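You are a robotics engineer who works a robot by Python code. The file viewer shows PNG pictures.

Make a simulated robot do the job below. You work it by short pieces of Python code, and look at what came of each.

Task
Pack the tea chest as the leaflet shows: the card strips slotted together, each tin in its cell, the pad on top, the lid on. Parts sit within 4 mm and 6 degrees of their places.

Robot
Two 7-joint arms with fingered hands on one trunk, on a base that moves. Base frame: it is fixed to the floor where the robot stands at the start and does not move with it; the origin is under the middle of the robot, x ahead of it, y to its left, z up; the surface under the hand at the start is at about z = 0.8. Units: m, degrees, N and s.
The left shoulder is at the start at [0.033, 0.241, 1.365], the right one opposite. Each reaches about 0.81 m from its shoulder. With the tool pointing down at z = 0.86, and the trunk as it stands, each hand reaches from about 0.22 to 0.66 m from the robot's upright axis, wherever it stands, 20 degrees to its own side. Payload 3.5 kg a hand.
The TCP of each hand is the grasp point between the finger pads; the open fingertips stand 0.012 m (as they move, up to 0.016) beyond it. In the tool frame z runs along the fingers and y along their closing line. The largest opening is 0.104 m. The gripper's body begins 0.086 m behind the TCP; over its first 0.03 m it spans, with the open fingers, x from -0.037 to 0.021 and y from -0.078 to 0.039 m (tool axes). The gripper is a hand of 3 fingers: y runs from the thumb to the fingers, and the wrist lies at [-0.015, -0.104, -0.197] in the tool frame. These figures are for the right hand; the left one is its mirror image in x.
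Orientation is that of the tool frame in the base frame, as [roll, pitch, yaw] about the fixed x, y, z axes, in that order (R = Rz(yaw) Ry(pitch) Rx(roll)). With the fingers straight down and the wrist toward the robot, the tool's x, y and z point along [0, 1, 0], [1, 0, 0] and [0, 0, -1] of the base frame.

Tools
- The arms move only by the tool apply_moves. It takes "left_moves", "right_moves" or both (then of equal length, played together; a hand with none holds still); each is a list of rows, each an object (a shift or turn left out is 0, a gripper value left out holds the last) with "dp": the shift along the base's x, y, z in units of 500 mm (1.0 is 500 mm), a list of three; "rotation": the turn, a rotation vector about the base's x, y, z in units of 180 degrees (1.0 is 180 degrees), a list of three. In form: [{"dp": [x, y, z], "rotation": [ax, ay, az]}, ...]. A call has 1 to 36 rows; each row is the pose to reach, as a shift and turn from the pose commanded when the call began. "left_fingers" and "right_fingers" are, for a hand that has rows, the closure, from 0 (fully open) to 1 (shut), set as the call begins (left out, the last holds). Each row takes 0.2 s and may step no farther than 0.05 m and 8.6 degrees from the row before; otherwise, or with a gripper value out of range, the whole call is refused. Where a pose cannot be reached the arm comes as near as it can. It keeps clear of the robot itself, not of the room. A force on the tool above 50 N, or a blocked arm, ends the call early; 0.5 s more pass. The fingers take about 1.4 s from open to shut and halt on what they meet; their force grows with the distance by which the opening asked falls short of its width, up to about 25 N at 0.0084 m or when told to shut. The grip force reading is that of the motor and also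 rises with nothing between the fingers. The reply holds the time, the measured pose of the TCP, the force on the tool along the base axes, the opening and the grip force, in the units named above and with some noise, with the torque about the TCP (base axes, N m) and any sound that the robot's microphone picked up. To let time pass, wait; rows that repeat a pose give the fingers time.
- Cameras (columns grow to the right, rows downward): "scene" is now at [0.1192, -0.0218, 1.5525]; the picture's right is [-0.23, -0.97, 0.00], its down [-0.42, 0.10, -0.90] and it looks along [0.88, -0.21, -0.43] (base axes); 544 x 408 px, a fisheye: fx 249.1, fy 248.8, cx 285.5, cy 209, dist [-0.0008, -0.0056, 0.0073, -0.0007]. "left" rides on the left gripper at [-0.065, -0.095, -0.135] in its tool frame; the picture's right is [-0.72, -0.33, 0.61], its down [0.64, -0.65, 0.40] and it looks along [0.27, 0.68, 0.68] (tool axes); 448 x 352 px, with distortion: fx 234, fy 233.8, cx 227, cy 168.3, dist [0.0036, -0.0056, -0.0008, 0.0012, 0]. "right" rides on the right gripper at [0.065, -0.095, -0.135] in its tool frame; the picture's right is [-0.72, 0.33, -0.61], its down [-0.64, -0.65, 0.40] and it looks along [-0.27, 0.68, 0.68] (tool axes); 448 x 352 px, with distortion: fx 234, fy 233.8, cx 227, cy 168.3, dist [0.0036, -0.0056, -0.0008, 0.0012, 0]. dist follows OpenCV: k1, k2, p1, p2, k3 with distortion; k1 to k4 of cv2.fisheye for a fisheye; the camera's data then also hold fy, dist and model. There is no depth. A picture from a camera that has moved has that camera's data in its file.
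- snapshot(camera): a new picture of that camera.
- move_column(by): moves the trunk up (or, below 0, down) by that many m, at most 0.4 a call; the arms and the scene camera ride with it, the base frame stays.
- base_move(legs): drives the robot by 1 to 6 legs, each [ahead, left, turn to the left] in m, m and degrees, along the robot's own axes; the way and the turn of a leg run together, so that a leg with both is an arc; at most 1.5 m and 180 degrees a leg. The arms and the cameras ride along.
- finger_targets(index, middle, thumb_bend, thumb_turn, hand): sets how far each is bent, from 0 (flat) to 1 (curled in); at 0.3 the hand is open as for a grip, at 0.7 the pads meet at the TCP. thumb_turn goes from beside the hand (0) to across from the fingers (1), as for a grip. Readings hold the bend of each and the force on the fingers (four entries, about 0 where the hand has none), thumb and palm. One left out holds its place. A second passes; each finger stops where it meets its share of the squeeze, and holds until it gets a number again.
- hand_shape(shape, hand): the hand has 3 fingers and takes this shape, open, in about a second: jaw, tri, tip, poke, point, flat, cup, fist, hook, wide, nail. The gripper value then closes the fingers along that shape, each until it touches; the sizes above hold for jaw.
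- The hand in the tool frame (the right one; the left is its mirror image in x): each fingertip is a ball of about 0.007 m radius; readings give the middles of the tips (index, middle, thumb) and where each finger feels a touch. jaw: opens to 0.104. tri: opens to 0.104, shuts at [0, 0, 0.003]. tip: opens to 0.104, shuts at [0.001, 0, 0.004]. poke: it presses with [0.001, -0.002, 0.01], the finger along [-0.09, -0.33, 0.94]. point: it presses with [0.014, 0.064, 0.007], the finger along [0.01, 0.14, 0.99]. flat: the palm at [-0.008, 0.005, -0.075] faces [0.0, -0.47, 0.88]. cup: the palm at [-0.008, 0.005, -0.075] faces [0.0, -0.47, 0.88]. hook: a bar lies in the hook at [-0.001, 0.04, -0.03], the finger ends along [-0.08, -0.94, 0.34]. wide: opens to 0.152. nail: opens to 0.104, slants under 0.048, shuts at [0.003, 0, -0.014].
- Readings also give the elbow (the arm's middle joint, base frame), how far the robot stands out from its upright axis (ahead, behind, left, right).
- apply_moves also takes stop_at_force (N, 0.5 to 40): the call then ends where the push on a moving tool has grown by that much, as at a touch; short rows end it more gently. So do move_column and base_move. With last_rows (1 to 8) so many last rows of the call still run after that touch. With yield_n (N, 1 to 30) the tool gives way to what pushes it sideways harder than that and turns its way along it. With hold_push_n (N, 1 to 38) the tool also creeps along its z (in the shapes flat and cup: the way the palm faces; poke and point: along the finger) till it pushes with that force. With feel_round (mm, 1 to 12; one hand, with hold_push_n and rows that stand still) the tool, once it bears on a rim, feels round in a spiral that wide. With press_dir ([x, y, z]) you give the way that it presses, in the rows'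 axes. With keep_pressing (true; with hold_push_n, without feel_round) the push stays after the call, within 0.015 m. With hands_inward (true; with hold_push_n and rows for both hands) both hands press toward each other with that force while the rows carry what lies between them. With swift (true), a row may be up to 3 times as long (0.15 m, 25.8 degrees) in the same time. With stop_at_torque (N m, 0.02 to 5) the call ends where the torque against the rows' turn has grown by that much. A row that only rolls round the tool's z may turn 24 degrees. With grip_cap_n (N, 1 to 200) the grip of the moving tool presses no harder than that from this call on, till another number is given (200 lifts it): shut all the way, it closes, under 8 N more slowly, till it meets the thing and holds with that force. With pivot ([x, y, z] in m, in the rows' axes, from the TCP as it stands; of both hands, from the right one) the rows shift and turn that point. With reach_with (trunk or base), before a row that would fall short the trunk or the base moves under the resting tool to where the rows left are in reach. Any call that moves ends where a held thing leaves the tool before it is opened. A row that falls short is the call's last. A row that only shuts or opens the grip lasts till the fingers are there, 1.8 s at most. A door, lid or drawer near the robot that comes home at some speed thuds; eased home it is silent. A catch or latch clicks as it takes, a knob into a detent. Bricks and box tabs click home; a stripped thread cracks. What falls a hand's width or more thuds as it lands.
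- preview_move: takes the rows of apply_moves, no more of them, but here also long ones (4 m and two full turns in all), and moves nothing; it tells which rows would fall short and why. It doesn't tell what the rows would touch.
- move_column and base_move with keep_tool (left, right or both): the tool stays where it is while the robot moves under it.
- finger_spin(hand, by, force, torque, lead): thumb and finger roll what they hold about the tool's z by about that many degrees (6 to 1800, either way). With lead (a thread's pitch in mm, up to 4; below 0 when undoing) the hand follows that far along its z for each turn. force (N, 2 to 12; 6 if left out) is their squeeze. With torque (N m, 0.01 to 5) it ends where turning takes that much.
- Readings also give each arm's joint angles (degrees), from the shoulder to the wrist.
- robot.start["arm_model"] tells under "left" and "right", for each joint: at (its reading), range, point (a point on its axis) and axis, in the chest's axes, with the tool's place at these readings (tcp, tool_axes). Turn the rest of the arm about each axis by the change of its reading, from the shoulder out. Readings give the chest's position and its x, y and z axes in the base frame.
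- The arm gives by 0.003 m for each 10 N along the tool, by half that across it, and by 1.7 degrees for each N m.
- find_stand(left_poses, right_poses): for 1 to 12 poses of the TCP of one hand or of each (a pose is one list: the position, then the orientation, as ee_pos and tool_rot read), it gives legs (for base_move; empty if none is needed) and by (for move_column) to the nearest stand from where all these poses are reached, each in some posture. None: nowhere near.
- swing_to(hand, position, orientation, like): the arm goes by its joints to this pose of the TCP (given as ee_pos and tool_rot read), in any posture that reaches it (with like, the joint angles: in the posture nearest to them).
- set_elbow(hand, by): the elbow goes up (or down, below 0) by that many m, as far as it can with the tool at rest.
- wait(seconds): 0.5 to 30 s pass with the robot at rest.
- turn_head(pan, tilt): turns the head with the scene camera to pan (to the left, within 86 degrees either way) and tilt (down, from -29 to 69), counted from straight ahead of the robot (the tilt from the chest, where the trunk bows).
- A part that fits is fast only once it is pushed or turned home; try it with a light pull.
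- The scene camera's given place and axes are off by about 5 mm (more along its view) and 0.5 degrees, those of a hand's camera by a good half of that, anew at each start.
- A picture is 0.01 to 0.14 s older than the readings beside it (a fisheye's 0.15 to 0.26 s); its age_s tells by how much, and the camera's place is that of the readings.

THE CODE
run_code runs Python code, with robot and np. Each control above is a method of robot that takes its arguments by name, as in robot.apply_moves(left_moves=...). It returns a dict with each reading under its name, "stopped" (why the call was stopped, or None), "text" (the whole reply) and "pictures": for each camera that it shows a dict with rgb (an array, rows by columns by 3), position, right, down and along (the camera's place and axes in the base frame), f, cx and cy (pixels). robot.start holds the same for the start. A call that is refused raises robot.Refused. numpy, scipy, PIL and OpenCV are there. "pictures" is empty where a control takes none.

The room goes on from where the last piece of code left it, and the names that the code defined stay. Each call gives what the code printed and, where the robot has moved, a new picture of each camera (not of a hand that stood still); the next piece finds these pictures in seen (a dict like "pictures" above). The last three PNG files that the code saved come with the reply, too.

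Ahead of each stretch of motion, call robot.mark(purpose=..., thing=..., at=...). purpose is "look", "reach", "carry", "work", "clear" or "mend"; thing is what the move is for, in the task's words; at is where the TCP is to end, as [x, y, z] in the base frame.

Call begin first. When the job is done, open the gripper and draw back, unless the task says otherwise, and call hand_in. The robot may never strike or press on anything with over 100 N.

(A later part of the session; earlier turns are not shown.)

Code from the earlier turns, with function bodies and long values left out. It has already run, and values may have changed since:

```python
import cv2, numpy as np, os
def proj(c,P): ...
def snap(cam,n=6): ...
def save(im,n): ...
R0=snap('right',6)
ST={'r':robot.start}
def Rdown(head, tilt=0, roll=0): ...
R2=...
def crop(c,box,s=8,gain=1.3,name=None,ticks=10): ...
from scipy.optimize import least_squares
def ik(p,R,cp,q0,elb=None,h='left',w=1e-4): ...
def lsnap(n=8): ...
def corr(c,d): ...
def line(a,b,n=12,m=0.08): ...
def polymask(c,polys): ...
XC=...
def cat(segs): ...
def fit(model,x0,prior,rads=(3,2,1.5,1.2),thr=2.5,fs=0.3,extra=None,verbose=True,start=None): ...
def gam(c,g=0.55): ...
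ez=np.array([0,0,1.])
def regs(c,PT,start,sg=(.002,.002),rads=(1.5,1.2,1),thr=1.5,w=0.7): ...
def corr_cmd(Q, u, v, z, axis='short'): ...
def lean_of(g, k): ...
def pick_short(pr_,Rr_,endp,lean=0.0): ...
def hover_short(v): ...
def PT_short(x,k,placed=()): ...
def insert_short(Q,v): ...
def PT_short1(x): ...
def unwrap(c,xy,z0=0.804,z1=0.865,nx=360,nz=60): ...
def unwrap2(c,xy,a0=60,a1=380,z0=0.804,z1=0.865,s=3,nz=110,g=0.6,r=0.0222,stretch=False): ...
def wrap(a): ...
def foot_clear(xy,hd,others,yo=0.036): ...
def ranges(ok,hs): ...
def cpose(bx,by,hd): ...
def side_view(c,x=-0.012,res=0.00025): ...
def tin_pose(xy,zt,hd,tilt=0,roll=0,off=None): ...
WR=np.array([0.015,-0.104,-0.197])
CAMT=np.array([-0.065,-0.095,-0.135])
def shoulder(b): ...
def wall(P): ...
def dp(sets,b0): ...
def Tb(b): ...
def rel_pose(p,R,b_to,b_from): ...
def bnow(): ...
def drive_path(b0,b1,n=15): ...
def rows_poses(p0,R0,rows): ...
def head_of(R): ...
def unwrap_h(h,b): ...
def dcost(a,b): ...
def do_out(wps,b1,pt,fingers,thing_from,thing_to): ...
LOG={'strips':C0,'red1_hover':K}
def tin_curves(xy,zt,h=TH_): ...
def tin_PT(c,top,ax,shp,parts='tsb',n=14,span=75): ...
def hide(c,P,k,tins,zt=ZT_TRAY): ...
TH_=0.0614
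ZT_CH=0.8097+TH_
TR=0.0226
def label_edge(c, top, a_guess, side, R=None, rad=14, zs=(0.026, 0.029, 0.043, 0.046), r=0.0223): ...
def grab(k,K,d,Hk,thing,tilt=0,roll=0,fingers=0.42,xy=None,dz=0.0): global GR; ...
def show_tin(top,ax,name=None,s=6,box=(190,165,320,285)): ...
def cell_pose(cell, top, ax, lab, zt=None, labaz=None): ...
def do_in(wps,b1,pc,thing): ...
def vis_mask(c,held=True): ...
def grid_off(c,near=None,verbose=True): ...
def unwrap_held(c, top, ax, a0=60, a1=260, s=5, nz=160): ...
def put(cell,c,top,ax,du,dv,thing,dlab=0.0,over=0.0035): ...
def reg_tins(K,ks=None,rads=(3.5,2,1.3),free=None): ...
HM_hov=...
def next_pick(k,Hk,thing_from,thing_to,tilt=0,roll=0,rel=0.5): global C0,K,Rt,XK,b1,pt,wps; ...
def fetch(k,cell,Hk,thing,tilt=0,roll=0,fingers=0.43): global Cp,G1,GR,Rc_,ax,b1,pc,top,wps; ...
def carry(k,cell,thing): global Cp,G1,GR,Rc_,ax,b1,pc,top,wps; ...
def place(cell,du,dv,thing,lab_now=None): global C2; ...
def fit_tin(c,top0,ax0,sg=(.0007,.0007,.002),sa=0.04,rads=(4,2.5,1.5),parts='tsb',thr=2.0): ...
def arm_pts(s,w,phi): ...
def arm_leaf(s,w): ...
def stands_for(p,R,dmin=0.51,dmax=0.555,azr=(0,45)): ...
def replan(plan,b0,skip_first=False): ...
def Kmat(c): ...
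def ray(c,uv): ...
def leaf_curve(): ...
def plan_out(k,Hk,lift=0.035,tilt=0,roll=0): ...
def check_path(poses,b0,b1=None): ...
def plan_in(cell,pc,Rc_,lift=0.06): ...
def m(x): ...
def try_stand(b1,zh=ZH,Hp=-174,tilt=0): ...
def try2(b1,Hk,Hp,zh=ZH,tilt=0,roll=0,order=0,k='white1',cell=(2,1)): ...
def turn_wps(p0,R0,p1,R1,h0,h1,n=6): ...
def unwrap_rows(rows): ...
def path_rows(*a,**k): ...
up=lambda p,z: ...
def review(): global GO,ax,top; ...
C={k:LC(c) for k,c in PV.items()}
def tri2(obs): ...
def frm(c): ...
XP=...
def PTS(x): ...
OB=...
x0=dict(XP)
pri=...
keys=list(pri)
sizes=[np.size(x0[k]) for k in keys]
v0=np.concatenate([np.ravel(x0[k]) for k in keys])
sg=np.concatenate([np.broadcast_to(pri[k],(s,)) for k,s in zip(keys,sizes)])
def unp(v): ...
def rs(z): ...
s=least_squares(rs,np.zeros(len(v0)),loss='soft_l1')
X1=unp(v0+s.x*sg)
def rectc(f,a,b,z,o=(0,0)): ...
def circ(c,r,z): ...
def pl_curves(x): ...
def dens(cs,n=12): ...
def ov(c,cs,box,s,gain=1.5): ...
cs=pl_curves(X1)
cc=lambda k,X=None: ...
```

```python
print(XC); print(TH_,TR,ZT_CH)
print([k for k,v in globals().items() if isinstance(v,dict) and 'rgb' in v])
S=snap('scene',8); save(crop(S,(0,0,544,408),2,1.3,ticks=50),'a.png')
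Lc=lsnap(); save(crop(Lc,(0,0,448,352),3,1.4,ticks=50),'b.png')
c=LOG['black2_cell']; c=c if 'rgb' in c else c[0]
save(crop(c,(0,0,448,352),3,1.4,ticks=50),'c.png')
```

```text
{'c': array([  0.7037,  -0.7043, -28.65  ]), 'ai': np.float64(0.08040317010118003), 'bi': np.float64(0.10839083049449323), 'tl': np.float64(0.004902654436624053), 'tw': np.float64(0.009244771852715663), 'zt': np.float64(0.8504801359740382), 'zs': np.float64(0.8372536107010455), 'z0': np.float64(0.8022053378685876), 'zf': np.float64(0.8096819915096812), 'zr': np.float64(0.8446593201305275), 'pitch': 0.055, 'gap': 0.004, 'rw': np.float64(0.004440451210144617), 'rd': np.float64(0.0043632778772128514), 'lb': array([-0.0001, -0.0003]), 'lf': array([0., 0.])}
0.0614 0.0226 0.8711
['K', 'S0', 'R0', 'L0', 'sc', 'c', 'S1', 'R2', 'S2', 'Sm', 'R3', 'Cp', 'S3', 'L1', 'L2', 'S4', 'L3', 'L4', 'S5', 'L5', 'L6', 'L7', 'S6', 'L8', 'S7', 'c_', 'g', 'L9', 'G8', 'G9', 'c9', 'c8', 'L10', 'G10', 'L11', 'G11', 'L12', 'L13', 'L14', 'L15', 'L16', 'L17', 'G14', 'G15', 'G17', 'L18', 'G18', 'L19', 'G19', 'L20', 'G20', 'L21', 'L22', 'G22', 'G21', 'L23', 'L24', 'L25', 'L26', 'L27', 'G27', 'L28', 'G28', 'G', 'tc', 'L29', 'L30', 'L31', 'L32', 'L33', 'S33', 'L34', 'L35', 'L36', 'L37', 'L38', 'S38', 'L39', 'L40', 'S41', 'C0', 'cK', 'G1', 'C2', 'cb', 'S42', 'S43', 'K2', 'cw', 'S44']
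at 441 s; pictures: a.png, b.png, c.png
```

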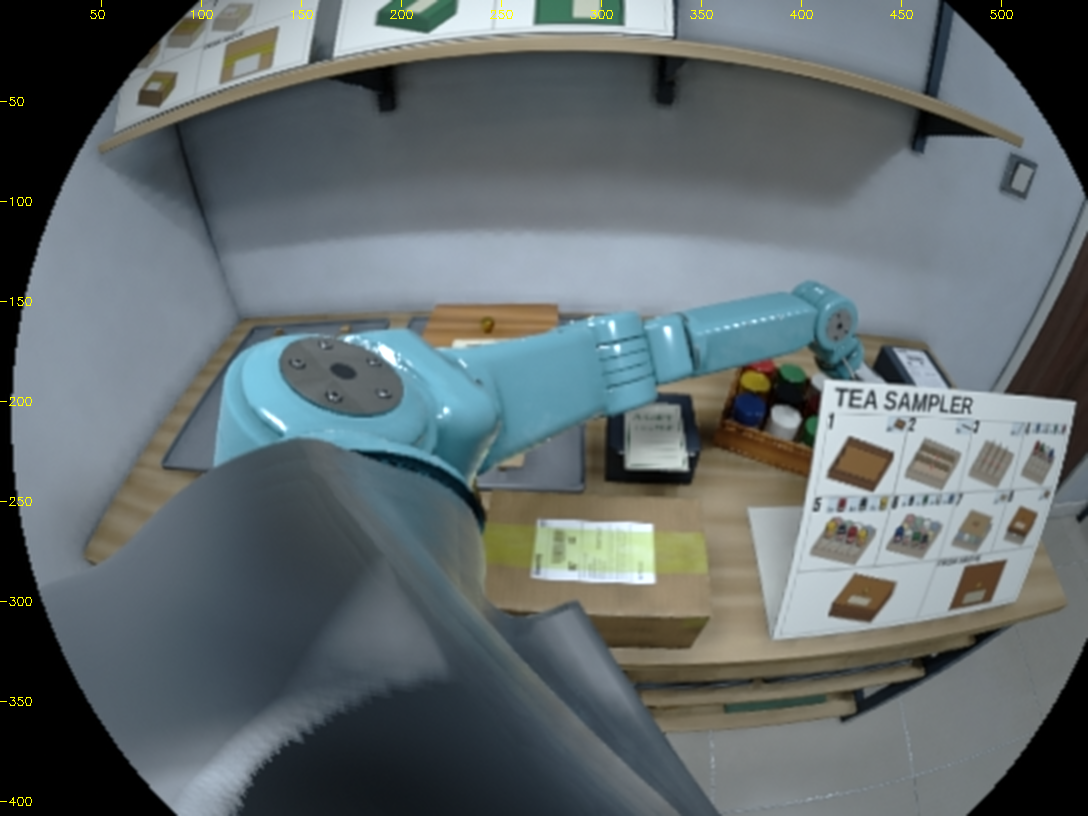

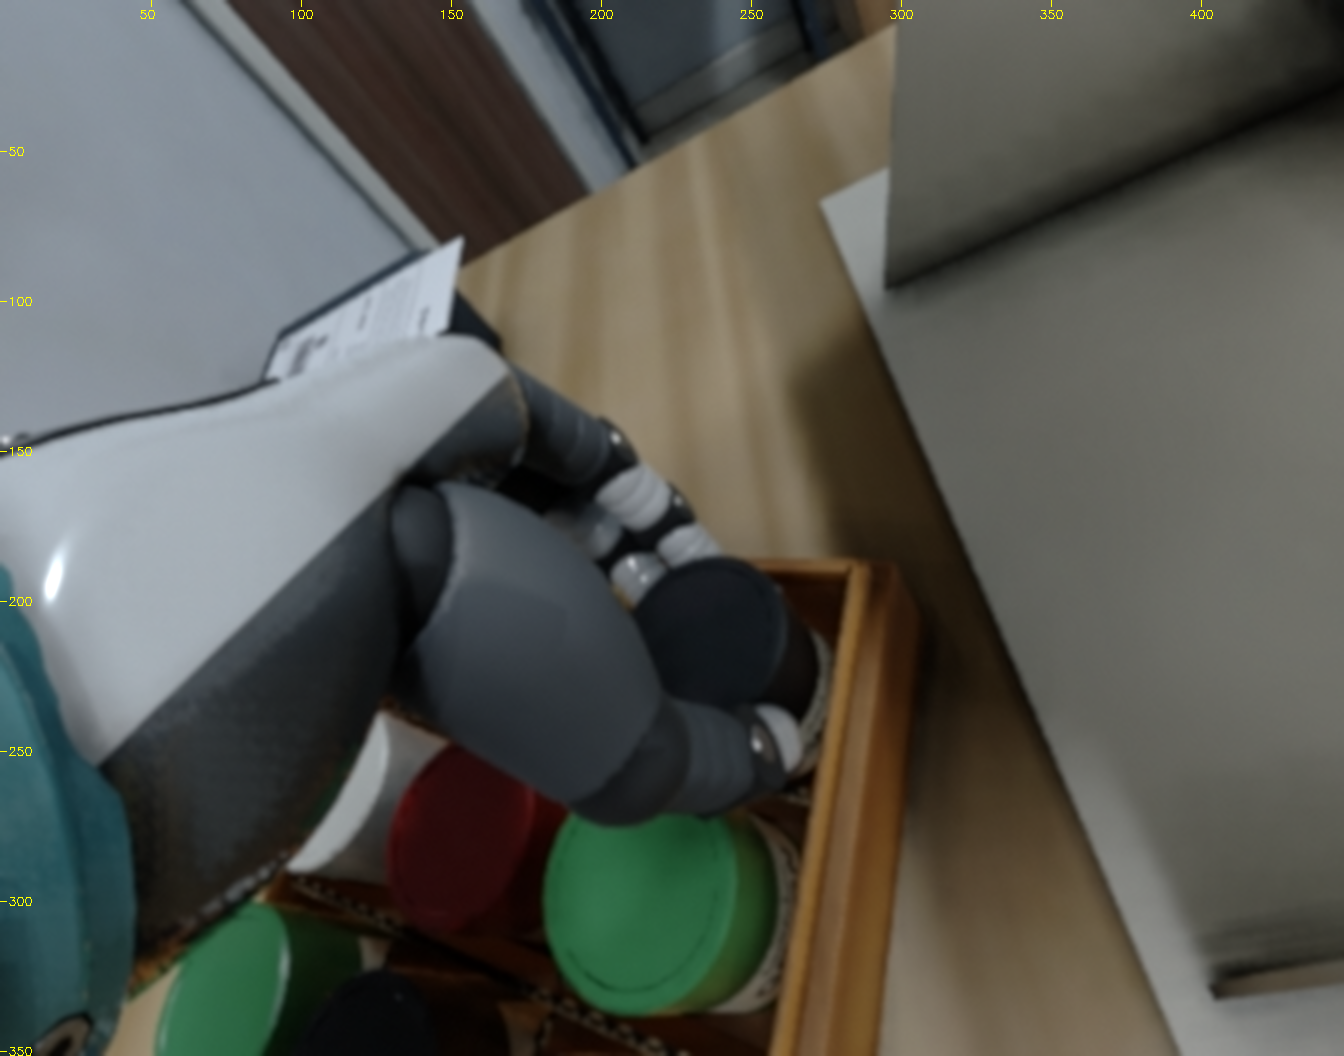

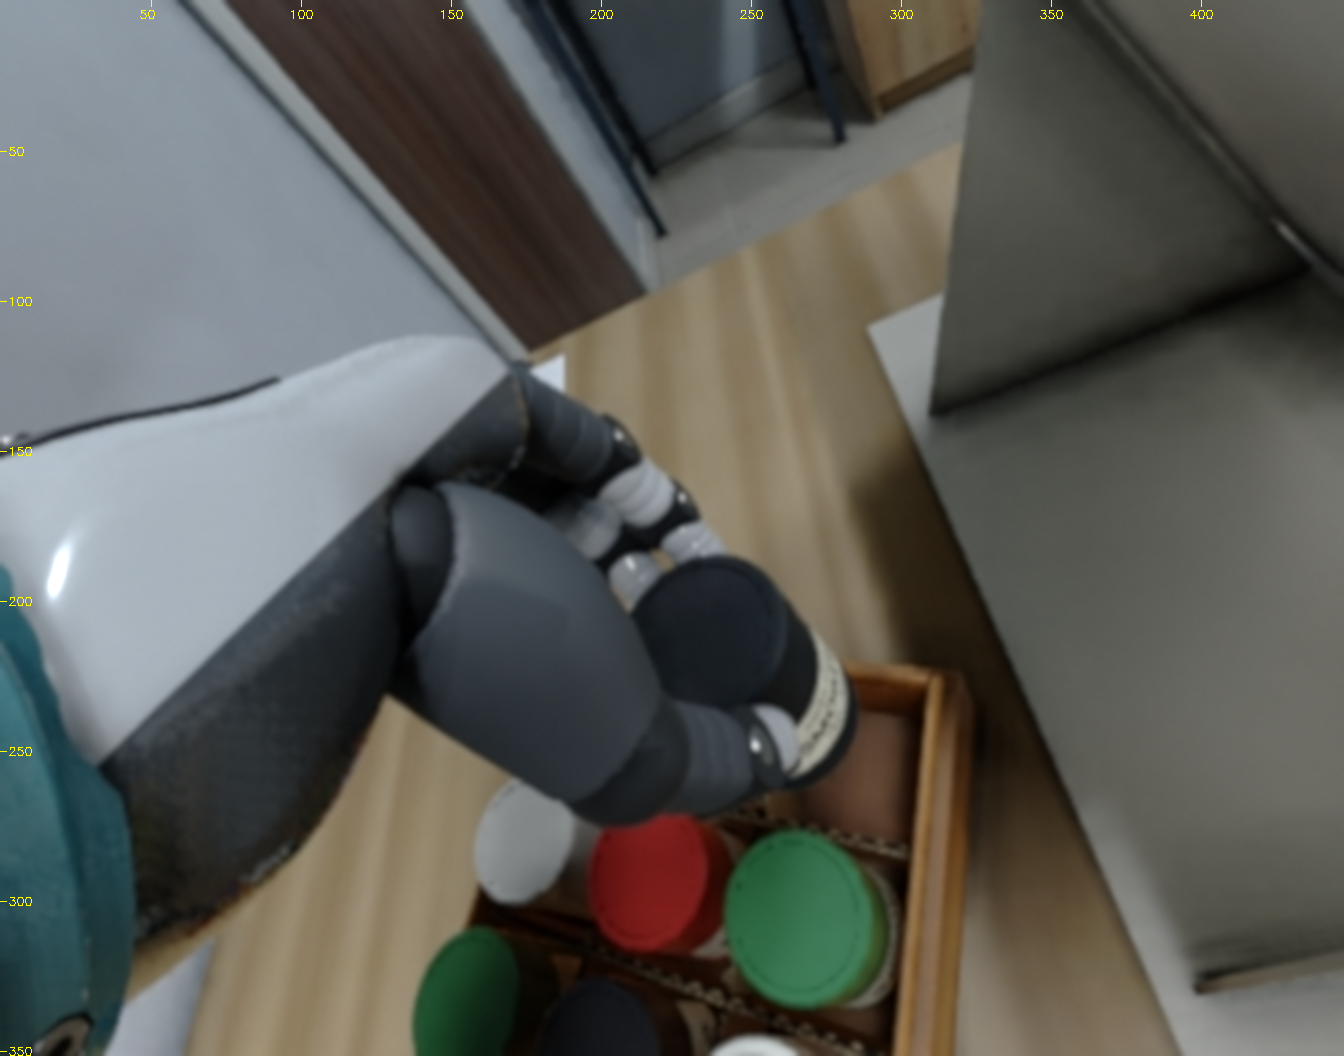

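```python
ims=[]
for k in ['S0','S1','S2','Sm','R0','R2','R3','Cp','S3']:
    c=globals()[k]; im=cv2.resize(np.clip(c.get('flt',c['rgb'])*1.2,0,255).astype(np.uint8),(448,336)); cv2.putText(im,k,(380,320),0,0.7,(0,255,0),2); ims.append(im)
save(np.vstack([np.hstack(ims[i*3:i*3+3]) for i in range(3)]),'a.png')
import os; print(sorted(os.listdir('.'))[:200])
```

```text
['.link', '.mark', '.new', '.shown', 'a.png', 'b.png', 'c.png', 'now.json', 'o1.png', 'o2.png', 'o3.png', 'pics', 'printed.txt', 'raw_a.png']
at 441 s; pictures: a.png
```

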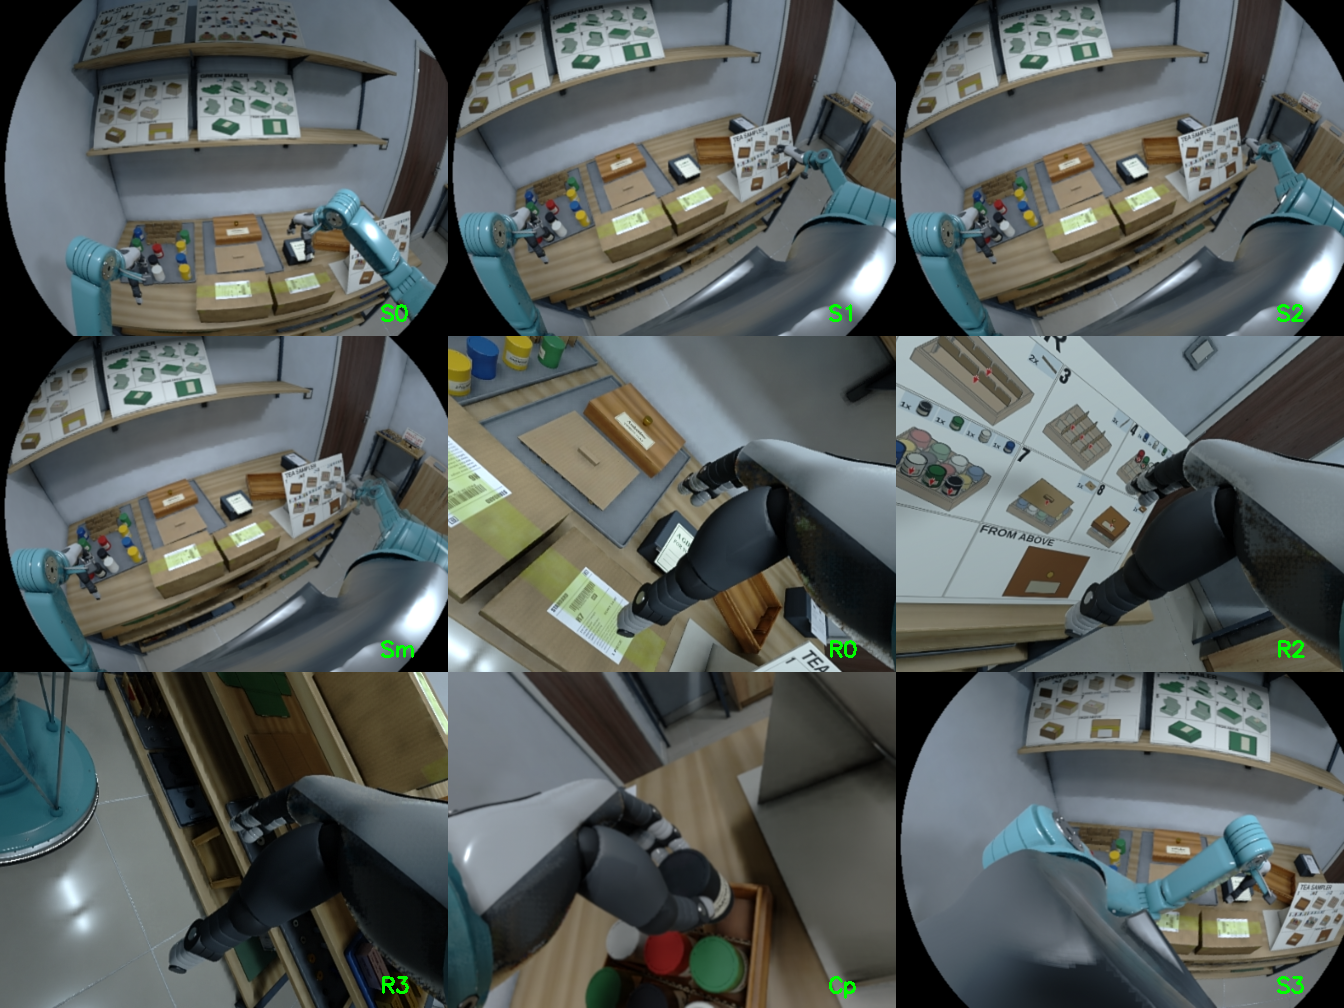

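```python
save(crop(R2,(85,110,255,280),7,1.4),'a.png')
S=snap('scene',24)
save(crop(S,(400,240,530,320),10,1.1),'b.png')
```

```text
at 441 s; pictures: a.png, b.png
```

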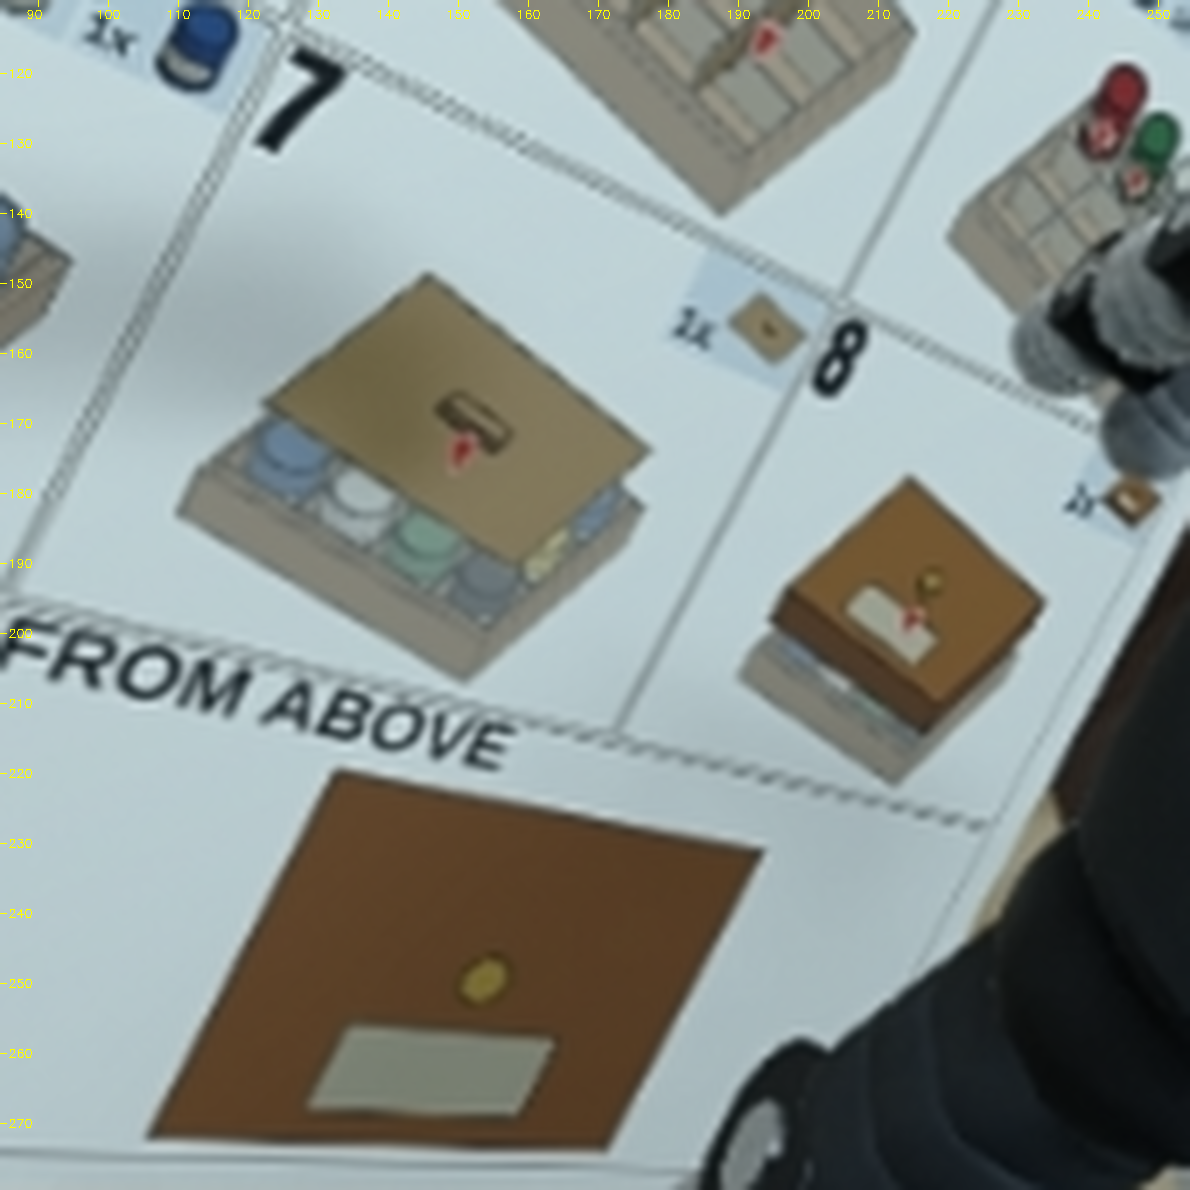

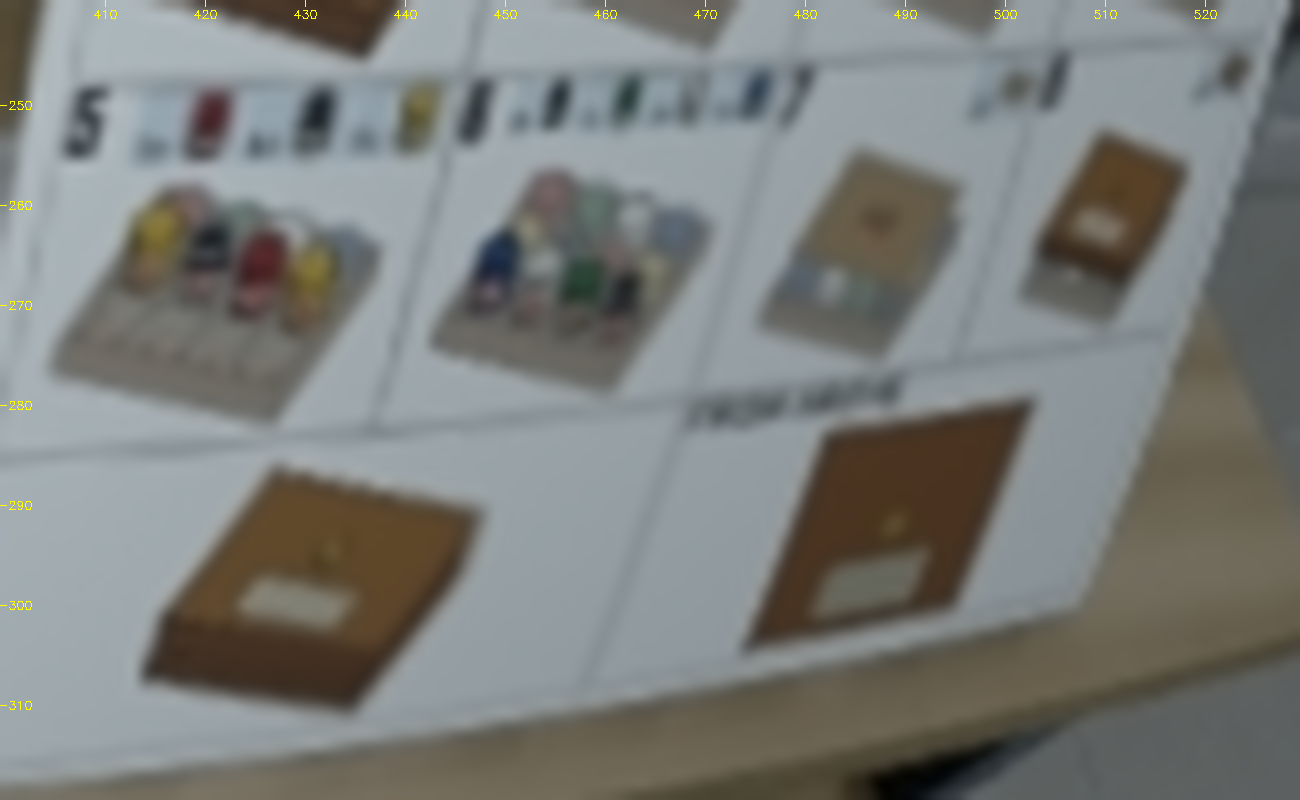

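```python
save(crop(R0,(60,40,250,190),7,1.3),'a.png')
save(np.hstack([crop(C['g1g'],(200,0,340,120),5,1.6),crop(C['b1g'],(200,0,340,120),5,1.6)]),'b.png')
save(crop(C['y1g'],(220,0,448,110),6,2.0),'c.png')
```

```text
at 441 s; pictures: a.png, b.png, c.png
```

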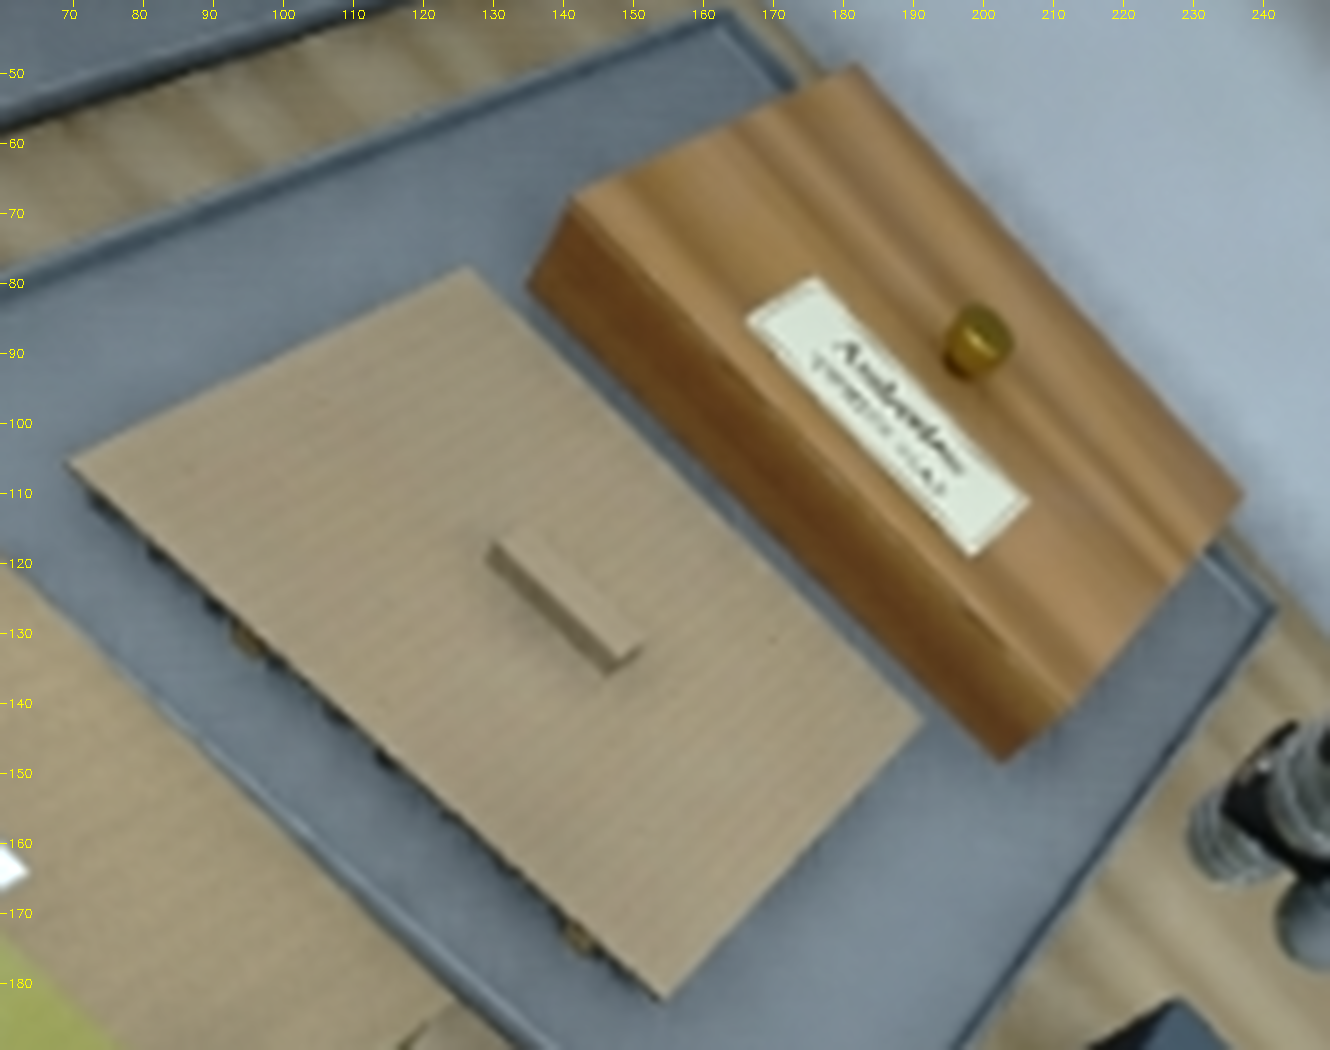

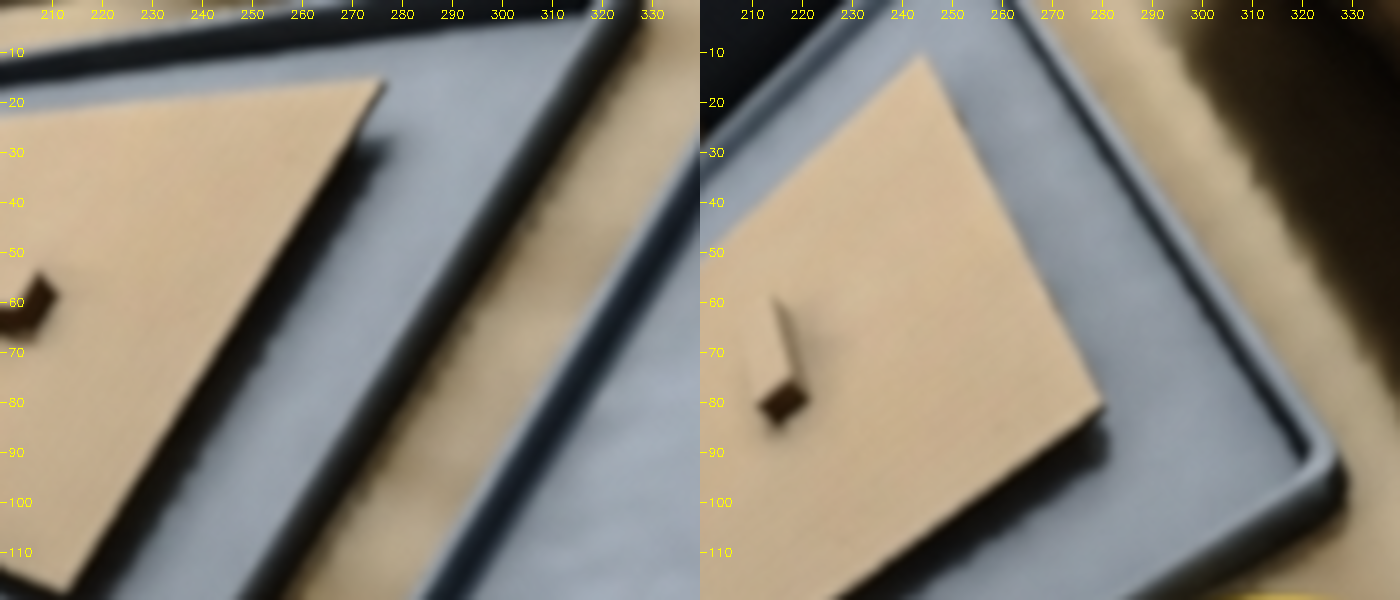

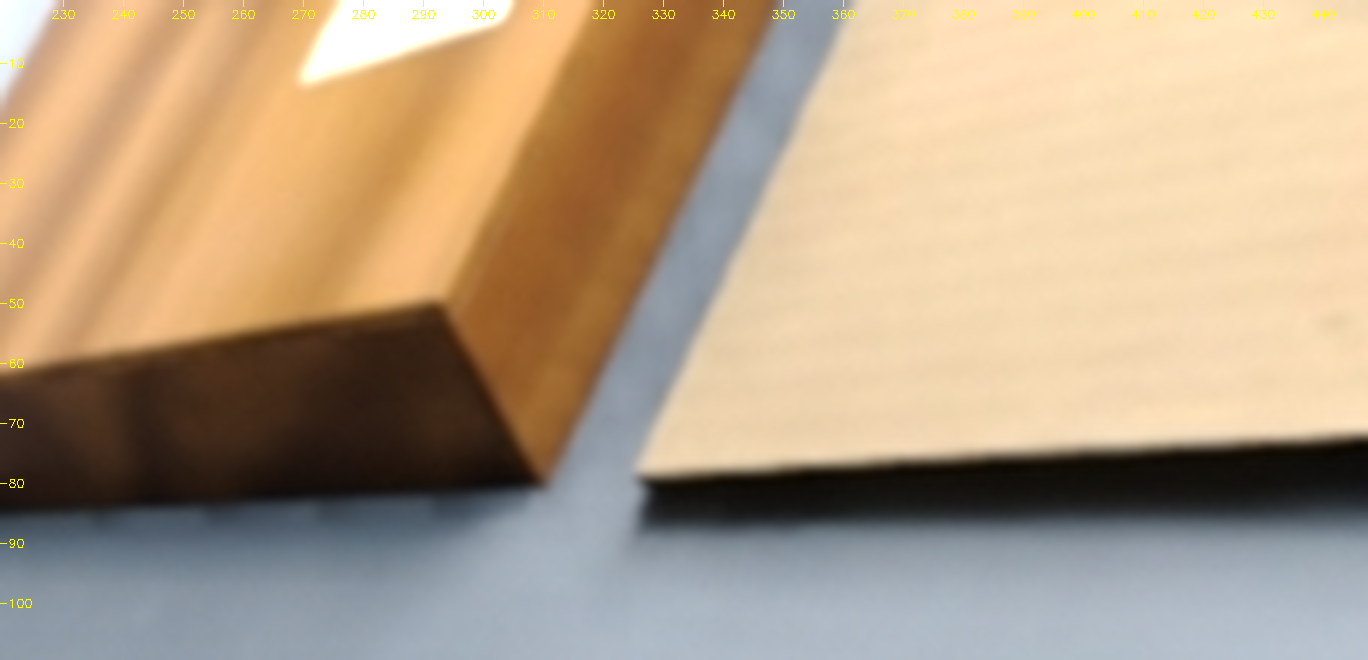

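```python
def sides(f,a,b,z,which='BRFL',o=(0,0),n=14,m=0.08):
    D=dict(B=((1,1),(1,-1)),R=((1,-1),(-1,-1)),F=((-1,-1),(-1,1)),L=((-1,1),(1,1)))
    return [line(f(o[0]+D[w][0][0]*a,o[1]+D[w][0][1]*b,z),f(o[0]+D[w][1][0]*a,o[1]+D[w][1][1]*b,z),n,m) for w in which]
def vert(f,u,v,z0,z1,n=4): return line(f(u,v,z0),f(u,v,z1),n,0.2)
print({k:('mask' in C[k]) for k in C}); print(type(HM_hov), np.shape(HM_hov) if not isinstance(HM_hov,list) else len(HM_hov))
r=ST['r']; print([k for k in r if k.startswith('left')])
for k in ['L1','L2','L3','L4','L5','L6','L7','L8','L20','L24','L25','L26']:
    rd=globals()[k].get('rd')
    if rd: print(k,rd['left_grip_width'],[rd[q] for q in rd if q.startswith('left') and 'tip' in q])
rd=LOG['black2_hover']['rd']; print(rd['left_grip_width'],[rd[q] for q in rd if q.startswith('left') and 'tip' in q]); rd=r;print(rd['left_grip_width'],[rd[q] for q in rd if q.startswith('left') and 'tip' in q])
ims=[]
for k in ['L38','L26','L33','g1g','b1g','y1g']:
    im=crop(C[k],(0,0,448,352),s=1,gain=1.2,ticks=50); cv2.putText(im,k,(380,340),0,0.7,(0,255,0),2); ims.append(im)
save(np.vstack([np.hstack(ims[i*3:i*3+3]) for i in range(2)]),'a.png')
```

```text
{'L33': False, 'L38': False, 'L7': True, 'L26': True, 'b1': False, 'g1': False, 'k1': False, 'k2': False, 'y1': False, 'w1b': False, 'r1': False, 'g1g': False, 'b1g': False, 'y1g': False}
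<class 'list'> 1
['left_ee_pos', 'left_tool_rot', 'left_ft_force', 'left_torque', 'left_grip_width', 'left_finger_force', 'left_shape', 'left_bend', 'left_finger forces', 'left_fingertips', 'left_touch', 'left_joint angles', 'left_elbow', "left joints allow a turn about the tool's z of"]
L1 0.1037 [[[-0.0063, 0.0579, 0.0033], [0.0109, 0.0586, 0.004], [-0.0007, -0.0588, 0.0024]]]
L2 0.0207 [[[-0.0061, 0.0169, 0.0039], [0.0109, 0.0166, 0.0042], [-0.0006, -0.0188, 0.0027]]]
L3 0.0146 [[[-0.0056, 0.0143, 0.0034], [0.0108, 0.0143, 0.004], [-0.0006, -0.0146, 0.0032]]]
L4 0.0146 [[[-0.0056, 0.0143, 0.0034], [0.0108, 0.0143, 0.004], [-0.0006, -0.0146, 0.0032]]]
L5 0.0129 [[[-0.006, 0.0135, 0.0038], [0.0109, 0.0137, 0.0038], [0.0017, -0.0146, 0.0034]]]
L6 0.0001 [[[-0.0065, 0.0049, 0.0035], [0.0114, 0.0061, 0.0044], [-0.0001, -0.0073, 0.0018]]]
L7 0.0004 [[[-0.0065, 0.0049, 0.0035], [0.0111, 0.006, 0.0027], [-0.0001, -0.0073, 0.0018]]]
L8 0.0 [[[-0.0044, 0.005, 0.0044], [0.012, 0.0057, 0.0043], [-0.0009, -0.0074, 0.0017]]]
L20 0.0 [[[-0.0063, 0.0052, 0.0046], [0.011, 0.0052, 0.0047], [0.0002, -0.0066, 0.0026]]]
L24 0.0128 [[[-0.0058, 0.0133, 0.0036], [0.0111, 0.0132, 0.005], [-0.0002, -0.0144, 0.0021]]]
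L25 0.0127 [[[-0.0058, 0.0133, 0.0036], [0.0111, 0.0132, 0.005], [-0.0002, -0.0144, 0.0021]]]
L26 0.0 [[[-0.006, 0.0044, 0.0042], [0.0106, 0.0075, 0.003], [0.0008, -0.0078, 0.0022]]]
0.0491 [[[-0.0055, 0.0322, 0.0036], [0.0109, 0.0323, 0.0044], [0.0001, -0.0327, 0.0035]]]
0.0397 [[[-0.0055, 0.0258, 0.0039], [0.0115, 0.0258, 0.0041], [-0.0011, -0.0273, 0.003]]]
at 441 s; pictures: a.png
```

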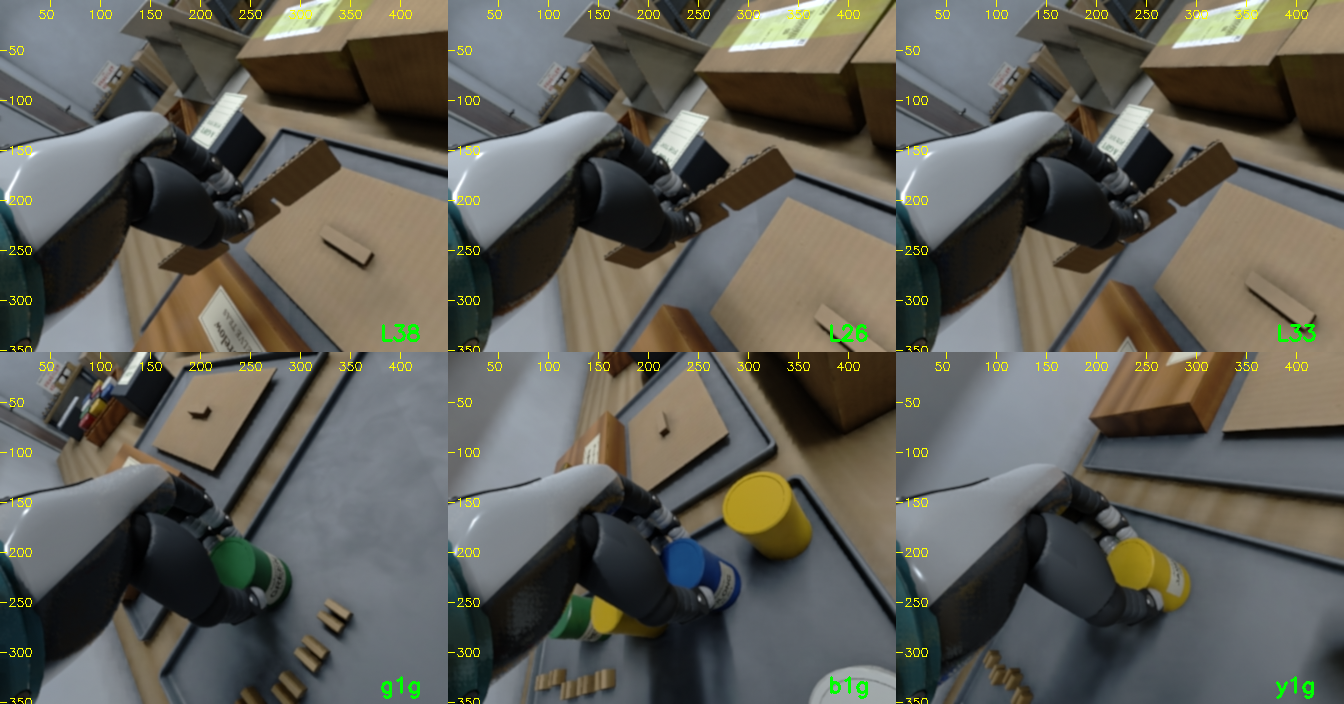

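```python
HANDP=[(0,140),(150,105),(180,115),(245,165),(245,200),(275,235),(275,285),(200,285),(140,260),(60,352),(0,352)]
STRIP={'L7':[(145,265),(380,72),(410,125),(185,290)],'L33':[(150,262),(325,135),(348,172),(190,282)],'L38':[(150,262),(325,135),(348,172),(190,282)],'L26':[(150,258),(330,138),(352,176),(190,278)]}
VK=['L7','L33','L38','L26','b1','g1','k1','k2','y1','w1b','r1','g1g','b1g','y1g']
G_={}
for k in VK:
    g=gam(C[k],0.8); polymask(g,[HANDP]+([STRIP[k]] if k in STRIP else [])); G_[k]=g
def vis(c,x,key,a,b):
    f=frm(x[key]); U=f(1,0,0)-f(0,0,0); V=f(0,1,0)-f(0,0,0); d=c['position']-f(0,0,0); u,v=d@U,d@V
    return ''.join(n for n,t in zip('BFLR',(u>a+.02,u<-a-.02,v>b+.02,v<-b-.02)) if t)
def mPL(x):
    out=[]; f=frm(x['p']); g=frm(x['l'])
    for k in VK:
        c=corr(G_[k],x['d'+k]); segs=[]
        segs+=sides(f,x['pa'],x['pb'],x['pz'],n=16)
        sv=vis(C[k],X1,'p',.007,.025)
        segs+=sides(f,x['ta'],x['tb'],x['tabz'],[w for w in 'BL' if w in sv or k in('L7','L33','L38')],o=x['to'],n=6,m=.2)
        if k in('L7',): segs+=sides(f,x['ta'],x['tb'],x['tabz'],'FR',o=x['to'],n=6,m=.2)
        segs+=sides(f,x['ta'],x['tb'],x['pz'],[w for w in 'BL' if w in sv and k not in('L7','L33','L26')],o=x['to'],n=4,m=.25)
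        sv=vis(C[k],X1,'l',.089,.117)
        segs+=sides(g,x['la'],x['lb'],x['lz'],[w for w in 'BRFL' if not(w=='F' and 'F' in sv)],n=16)
        segs+=sides(g,x['la'],x['lb'],x['tz'],[w for w in sv if w!='L'],n=16)
        segs+=sides(g,(x['lu'][0]-x['lu'][1])/2,x['lv'],x['lz'],o=(x['lu'].mean(),0),n=8,m=.15)
        if 'L' in sv: segs+=[vert(g,-x['la'],x['lb'],x['tz'],x['lz'])]
        out.append((c,*cat(segs),1.0))
    return out
x0=dict(X1); x0['pa']=0.077; x0['to']=np.zeros(2)
for k in VK: x0['d'+k]=np.zeros(6)
pri2={k:v for k,v in pri.items() if k not in('kz',)}
st={('d'+k):X1['d'+k] for k in VK}
X2,sd,E,rr=fit(mPL,x0,pri2,rads=(3,2,1.5,1.2),thr=2.0,start=st)
print({k:np.round(X2[k],4).tolist() for k in XP}); print({k:np.round(sd[k],4).tolist() for k in XP if k in sd})
for k,r_ in zip(VK,rr): print(k,(X2['d'+k]*1e3).round(1),len(r_),np.median(np.abs(r_)).round(2))
```

```text
n 1248 med|r| 0.099 cost 244.5
{'p': [0.7311, -0.1815, -4.6347], 'pa': 0.0783, 'pb': 0.1062, 'pz': 0.8177, 'tz': 0.8051, 'ta': 0.007, 'tb': 0.0247, 'tabz': 0.8279, 'to': [-0.0003, -0.0008], 'l': [0.9207, -0.2188, -4.8992], 'la': 0.0898, 'lb': 0.118, 'lz': 0.8512, 'kr': 0.009, 'kz': 0.871, 'lu': [-0.0259, -0.0726], 'lv': 0.0558}
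{'p': [0.0004, 0.0005, 0.0528], 'pa': 0.0001, 'pb': 0.0002, 'pz': 0.0006, 'tz': 0.0006, 'ta': 0.0001, 'tb': 0.0001, 'tabz': 0.0005, 'to': [0.0001, 0.0001], 'l': [0.0005, 0.0006, 0.0558], 'la': 0.0002, 'lb': 0.0002, 'lz': 0.0005, 'lu': [0.0001, 0.0002], 'lv': 0.0001}
L7 [-0.6 -1.7 -0.5 -1.3 -1.9  1.7] 81 0.07
L33 [ 1.1 -0.7  0.1 -3.1  0.3  1.4] 56 0.09
L38 [ 0.4 -0.9 -0.  -3.3  0.4 -1.4] 64 0.14
L26 [ 0.8  0.1 -0.1  0.7  2.8  1.3] 34 0.06
b1 [ 0.2  0.7 -0.5  0.   0.1  1.2] 88 0.07
g1 [ 1.  -0.4  1.1 -0.8 -1.5  1.9] 83 0.08
k1 [ 0.2 -0.3 -0.3  0.5 -2.1  0.7] 145 0.1
k2 [ 0.2 -0.5 -0.1  0.3 -1.4  1.3] 172 0.12
y1 [-1.1  0.5  0.6  4.1 -2.4  1.7] 105 0.07
w1b [-0.5 -1.7 -0.6 -1.6 -2.2  4.5] 93 0.21
r1 [ 0.2 -0.5  0.6 -1.2 -1.9  1.4] 66 0.06
g1g [ 0.7 -0.7  0.1 -0.6  0.3 -1.6] 96 0.13
b1g [-0.4 -0.   0.8  1.  -0.9 -1.2] 105 0.12
y1g [-1.1  0.7  1.3  1.9 -3.5  2.3] 60 0.08
at 441 s; pictures: none, as the robot has not moved
```

```python
print(WR,CAMT,shoulder(bnow()))
print([ (j['range']) for j in robot.start['arm_model']['left']['joints']] if 'joints' in robot.start['arm_model']['left'] else robot.start['arm_model']['left'])
for k in ['L7','L9','L10','L14','L17','L20','L22']:
    rd=globals()[k]['rd']; print(k,rd['robot x, y, heading'],rd['left_ee_pos'],rd['left_tool_rot'],rd['left_joint angles'],rd['left_elbow'])
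print(ST['r']['left_joint angles'],ST['r']['left_elbow'])
```

```text
[ 0.015 -0.104 -0.197] [-0.065 -0.095 -0.135] [ 0.349  -0.2119  1.1772]
{'at': [26.11, 4.95, -20.16, 128.77, 0.12, -114.95, 20.79], 'range': [[-66.0, 170.0], [-23.0, 147.0], [-147.0, 147.0], [2.0, 144.0], [-164.0, 164.0], [-115.0, 115.0], [-172.0, 172.0]], 'point': [[0.02, 0.1735, 0.0], [0.02, 0.2405, 0.0], [0.0597, 0.2483, -0.0809], [0.1768, 0.2567, -0.2587], [0.2371, 0.2238, -0.195], [0.3114, 0.1629, -0.032], [0.3461, 0.1629, -0.0747]], 'axis': [[0.0, -1.0, 0.0], [0.8979, 0.0, 0.4401], [-0.4385, -0.0864, 0.8946], [-0.2737, -0.9352, -0.2245], [-0.3929, 0.3217, -0.8615], [-0.2756, -0.9349, -0.2235], [-0.6297, 0.0, 0.7768]], 'slides': [False, False, False, False, False, False, False], 'tcp': [0.4228, 0.1478, -0.2254], 'tool_axes': [[0.0, 1.0, 0.0], [0.9994, 0.0, 0.0354], [0.0354, 0.0, -0.9994]]}
L7 [0.1359, -0.0042, -59.5] [0.7898, -0.2195, 0.9595] [180.0, 0.0, 60.3] [40.0, 62.5, -17.4, 107.6, 41.6, -89.0, 50.0] [0.6567, 0.1059, 1.0612]
L9 [0.1011, -0.4439, -59.8] [0.7386, -0.7026, 0.8959] [174.5, 0.1, 62.8] [36.0, 54.5, -23.9, 107.3, 25.1, -83.8, 58.4] [0.6069, -0.3606, 1.0224]
L10 [0.1011, -0.4439, -59.8] [0.7381, -0.7004, 0.8821] [173.9, 0.1, 62.1] [33.4, 54.6, -24.0, 107.4, 23.4, -81.0, 59.4] [0.602, -0.3559, 1.0131]
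L14 [0.1011, -0.4439, -59.8] [0.7381, -0.7, 0.8372] [173.9, 0.2, 63.5] [29.6, 52.0, -25.3, 103.8, 18.3, -76.3, 61.9] [0.5915, -0.3523, 0.9991]
L17 [0.1064, -0.4467, -59.6] [0.7546, -0.6725, 0.9536] [174.0, -0.2, 63.2] [34.9, 60.9, -16.0, 112.5, 32.5, -88.1, 55.7] [0.6187, -0.3366, 1.048]
L20 [0.1064, -0.4472, -59.6] [0.6884, -0.6729, 0.8663] [173.5, -0.6, 62.2] [22.3, 56.2, -21.6, 120.1, 18.3, -85.2, 66.6] [0.5941, -0.3264, 1.0092]
L22 [0.1064, -0.4472, -59.6] [0.724, -0.6645, 0.9427] [176.9, 0.0, 63.0] [31.6, 60.2, -13.9, 117.2, 33.7, -92.2, 57.8] [0.6132, -0.3352, 1.0397]
[65.2, 30.2, -43.2, 57.5, 63.2, -59.1, -0.9] [0.5697, -0.371, 1.0494]
at 441 s; pictures: none, as the robot has not moved
```

```python
HC=XC['c'][2]
pP=np.array([*X2['p'][:2],0.829]); RP=Rdown(X2['p'][2]); 
pPc=np.array([*XC['c'][:2],0.885]); RPc=Rdown(HC)
HL=-75.
pL=np.array([*X2['l'][:2],0.866]); RL=Rdown(HL-HC+X2['l'][2]); pLc=np.array([*XC['c'][:2],0.905]); RLc=Rdown(HL)
sets=[('padpick',0,stands_for(pP,RP,0.42,0.555,(0,42))),('padplace',0,stands_for(pPc,RPc,0.42,0.55,(0,42))),('lidpick',0,stands_for(pL,RL,0.45,0.555,(0,42))),('lidplace',0,stands_for(pLc,RLc,0.45,0.545,(0,42)))]
print([len(s[2]) for s in sets])
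sol=dp([(a,b,c[:,:3]) for a,b,c in sets],bnow()); 
for s_,(n,_,c),(p,R) in zip(sol,sets,[(pP,RP),(pPc,RPc),(pL,RL),(pLc,RLc)]):
    j=np.abs(c[:,:3]-s_).sum(1).argmin(); print(n,c[j].round(3)); check_path([(p+ez*z,R) for z in(0,.03,.06)],tuple(s_))
    for el in (1.02,1.06):
        q,e1,e2,pts=ik(p,R,cpose(*s_),np.array([45,50,-25,95,45,-80,30.]),elb=el); print('   ',q.round(0),round(e1,4),round(e2,2),pts[3].round(3))
```

```text
[867, 0, 190, 1021]
Traceback (most recent call last):
  File "code176", line 9, in <module>
    sol=dp([(a,b,c[:,:3]) for a,b,c in sets],bnow());
                 ~^^^^^^
IndexError: too many indices for array: array is 1-dimensional, but 2 were indexed
at 441 s; pictures: none, as the robot has not moved
```

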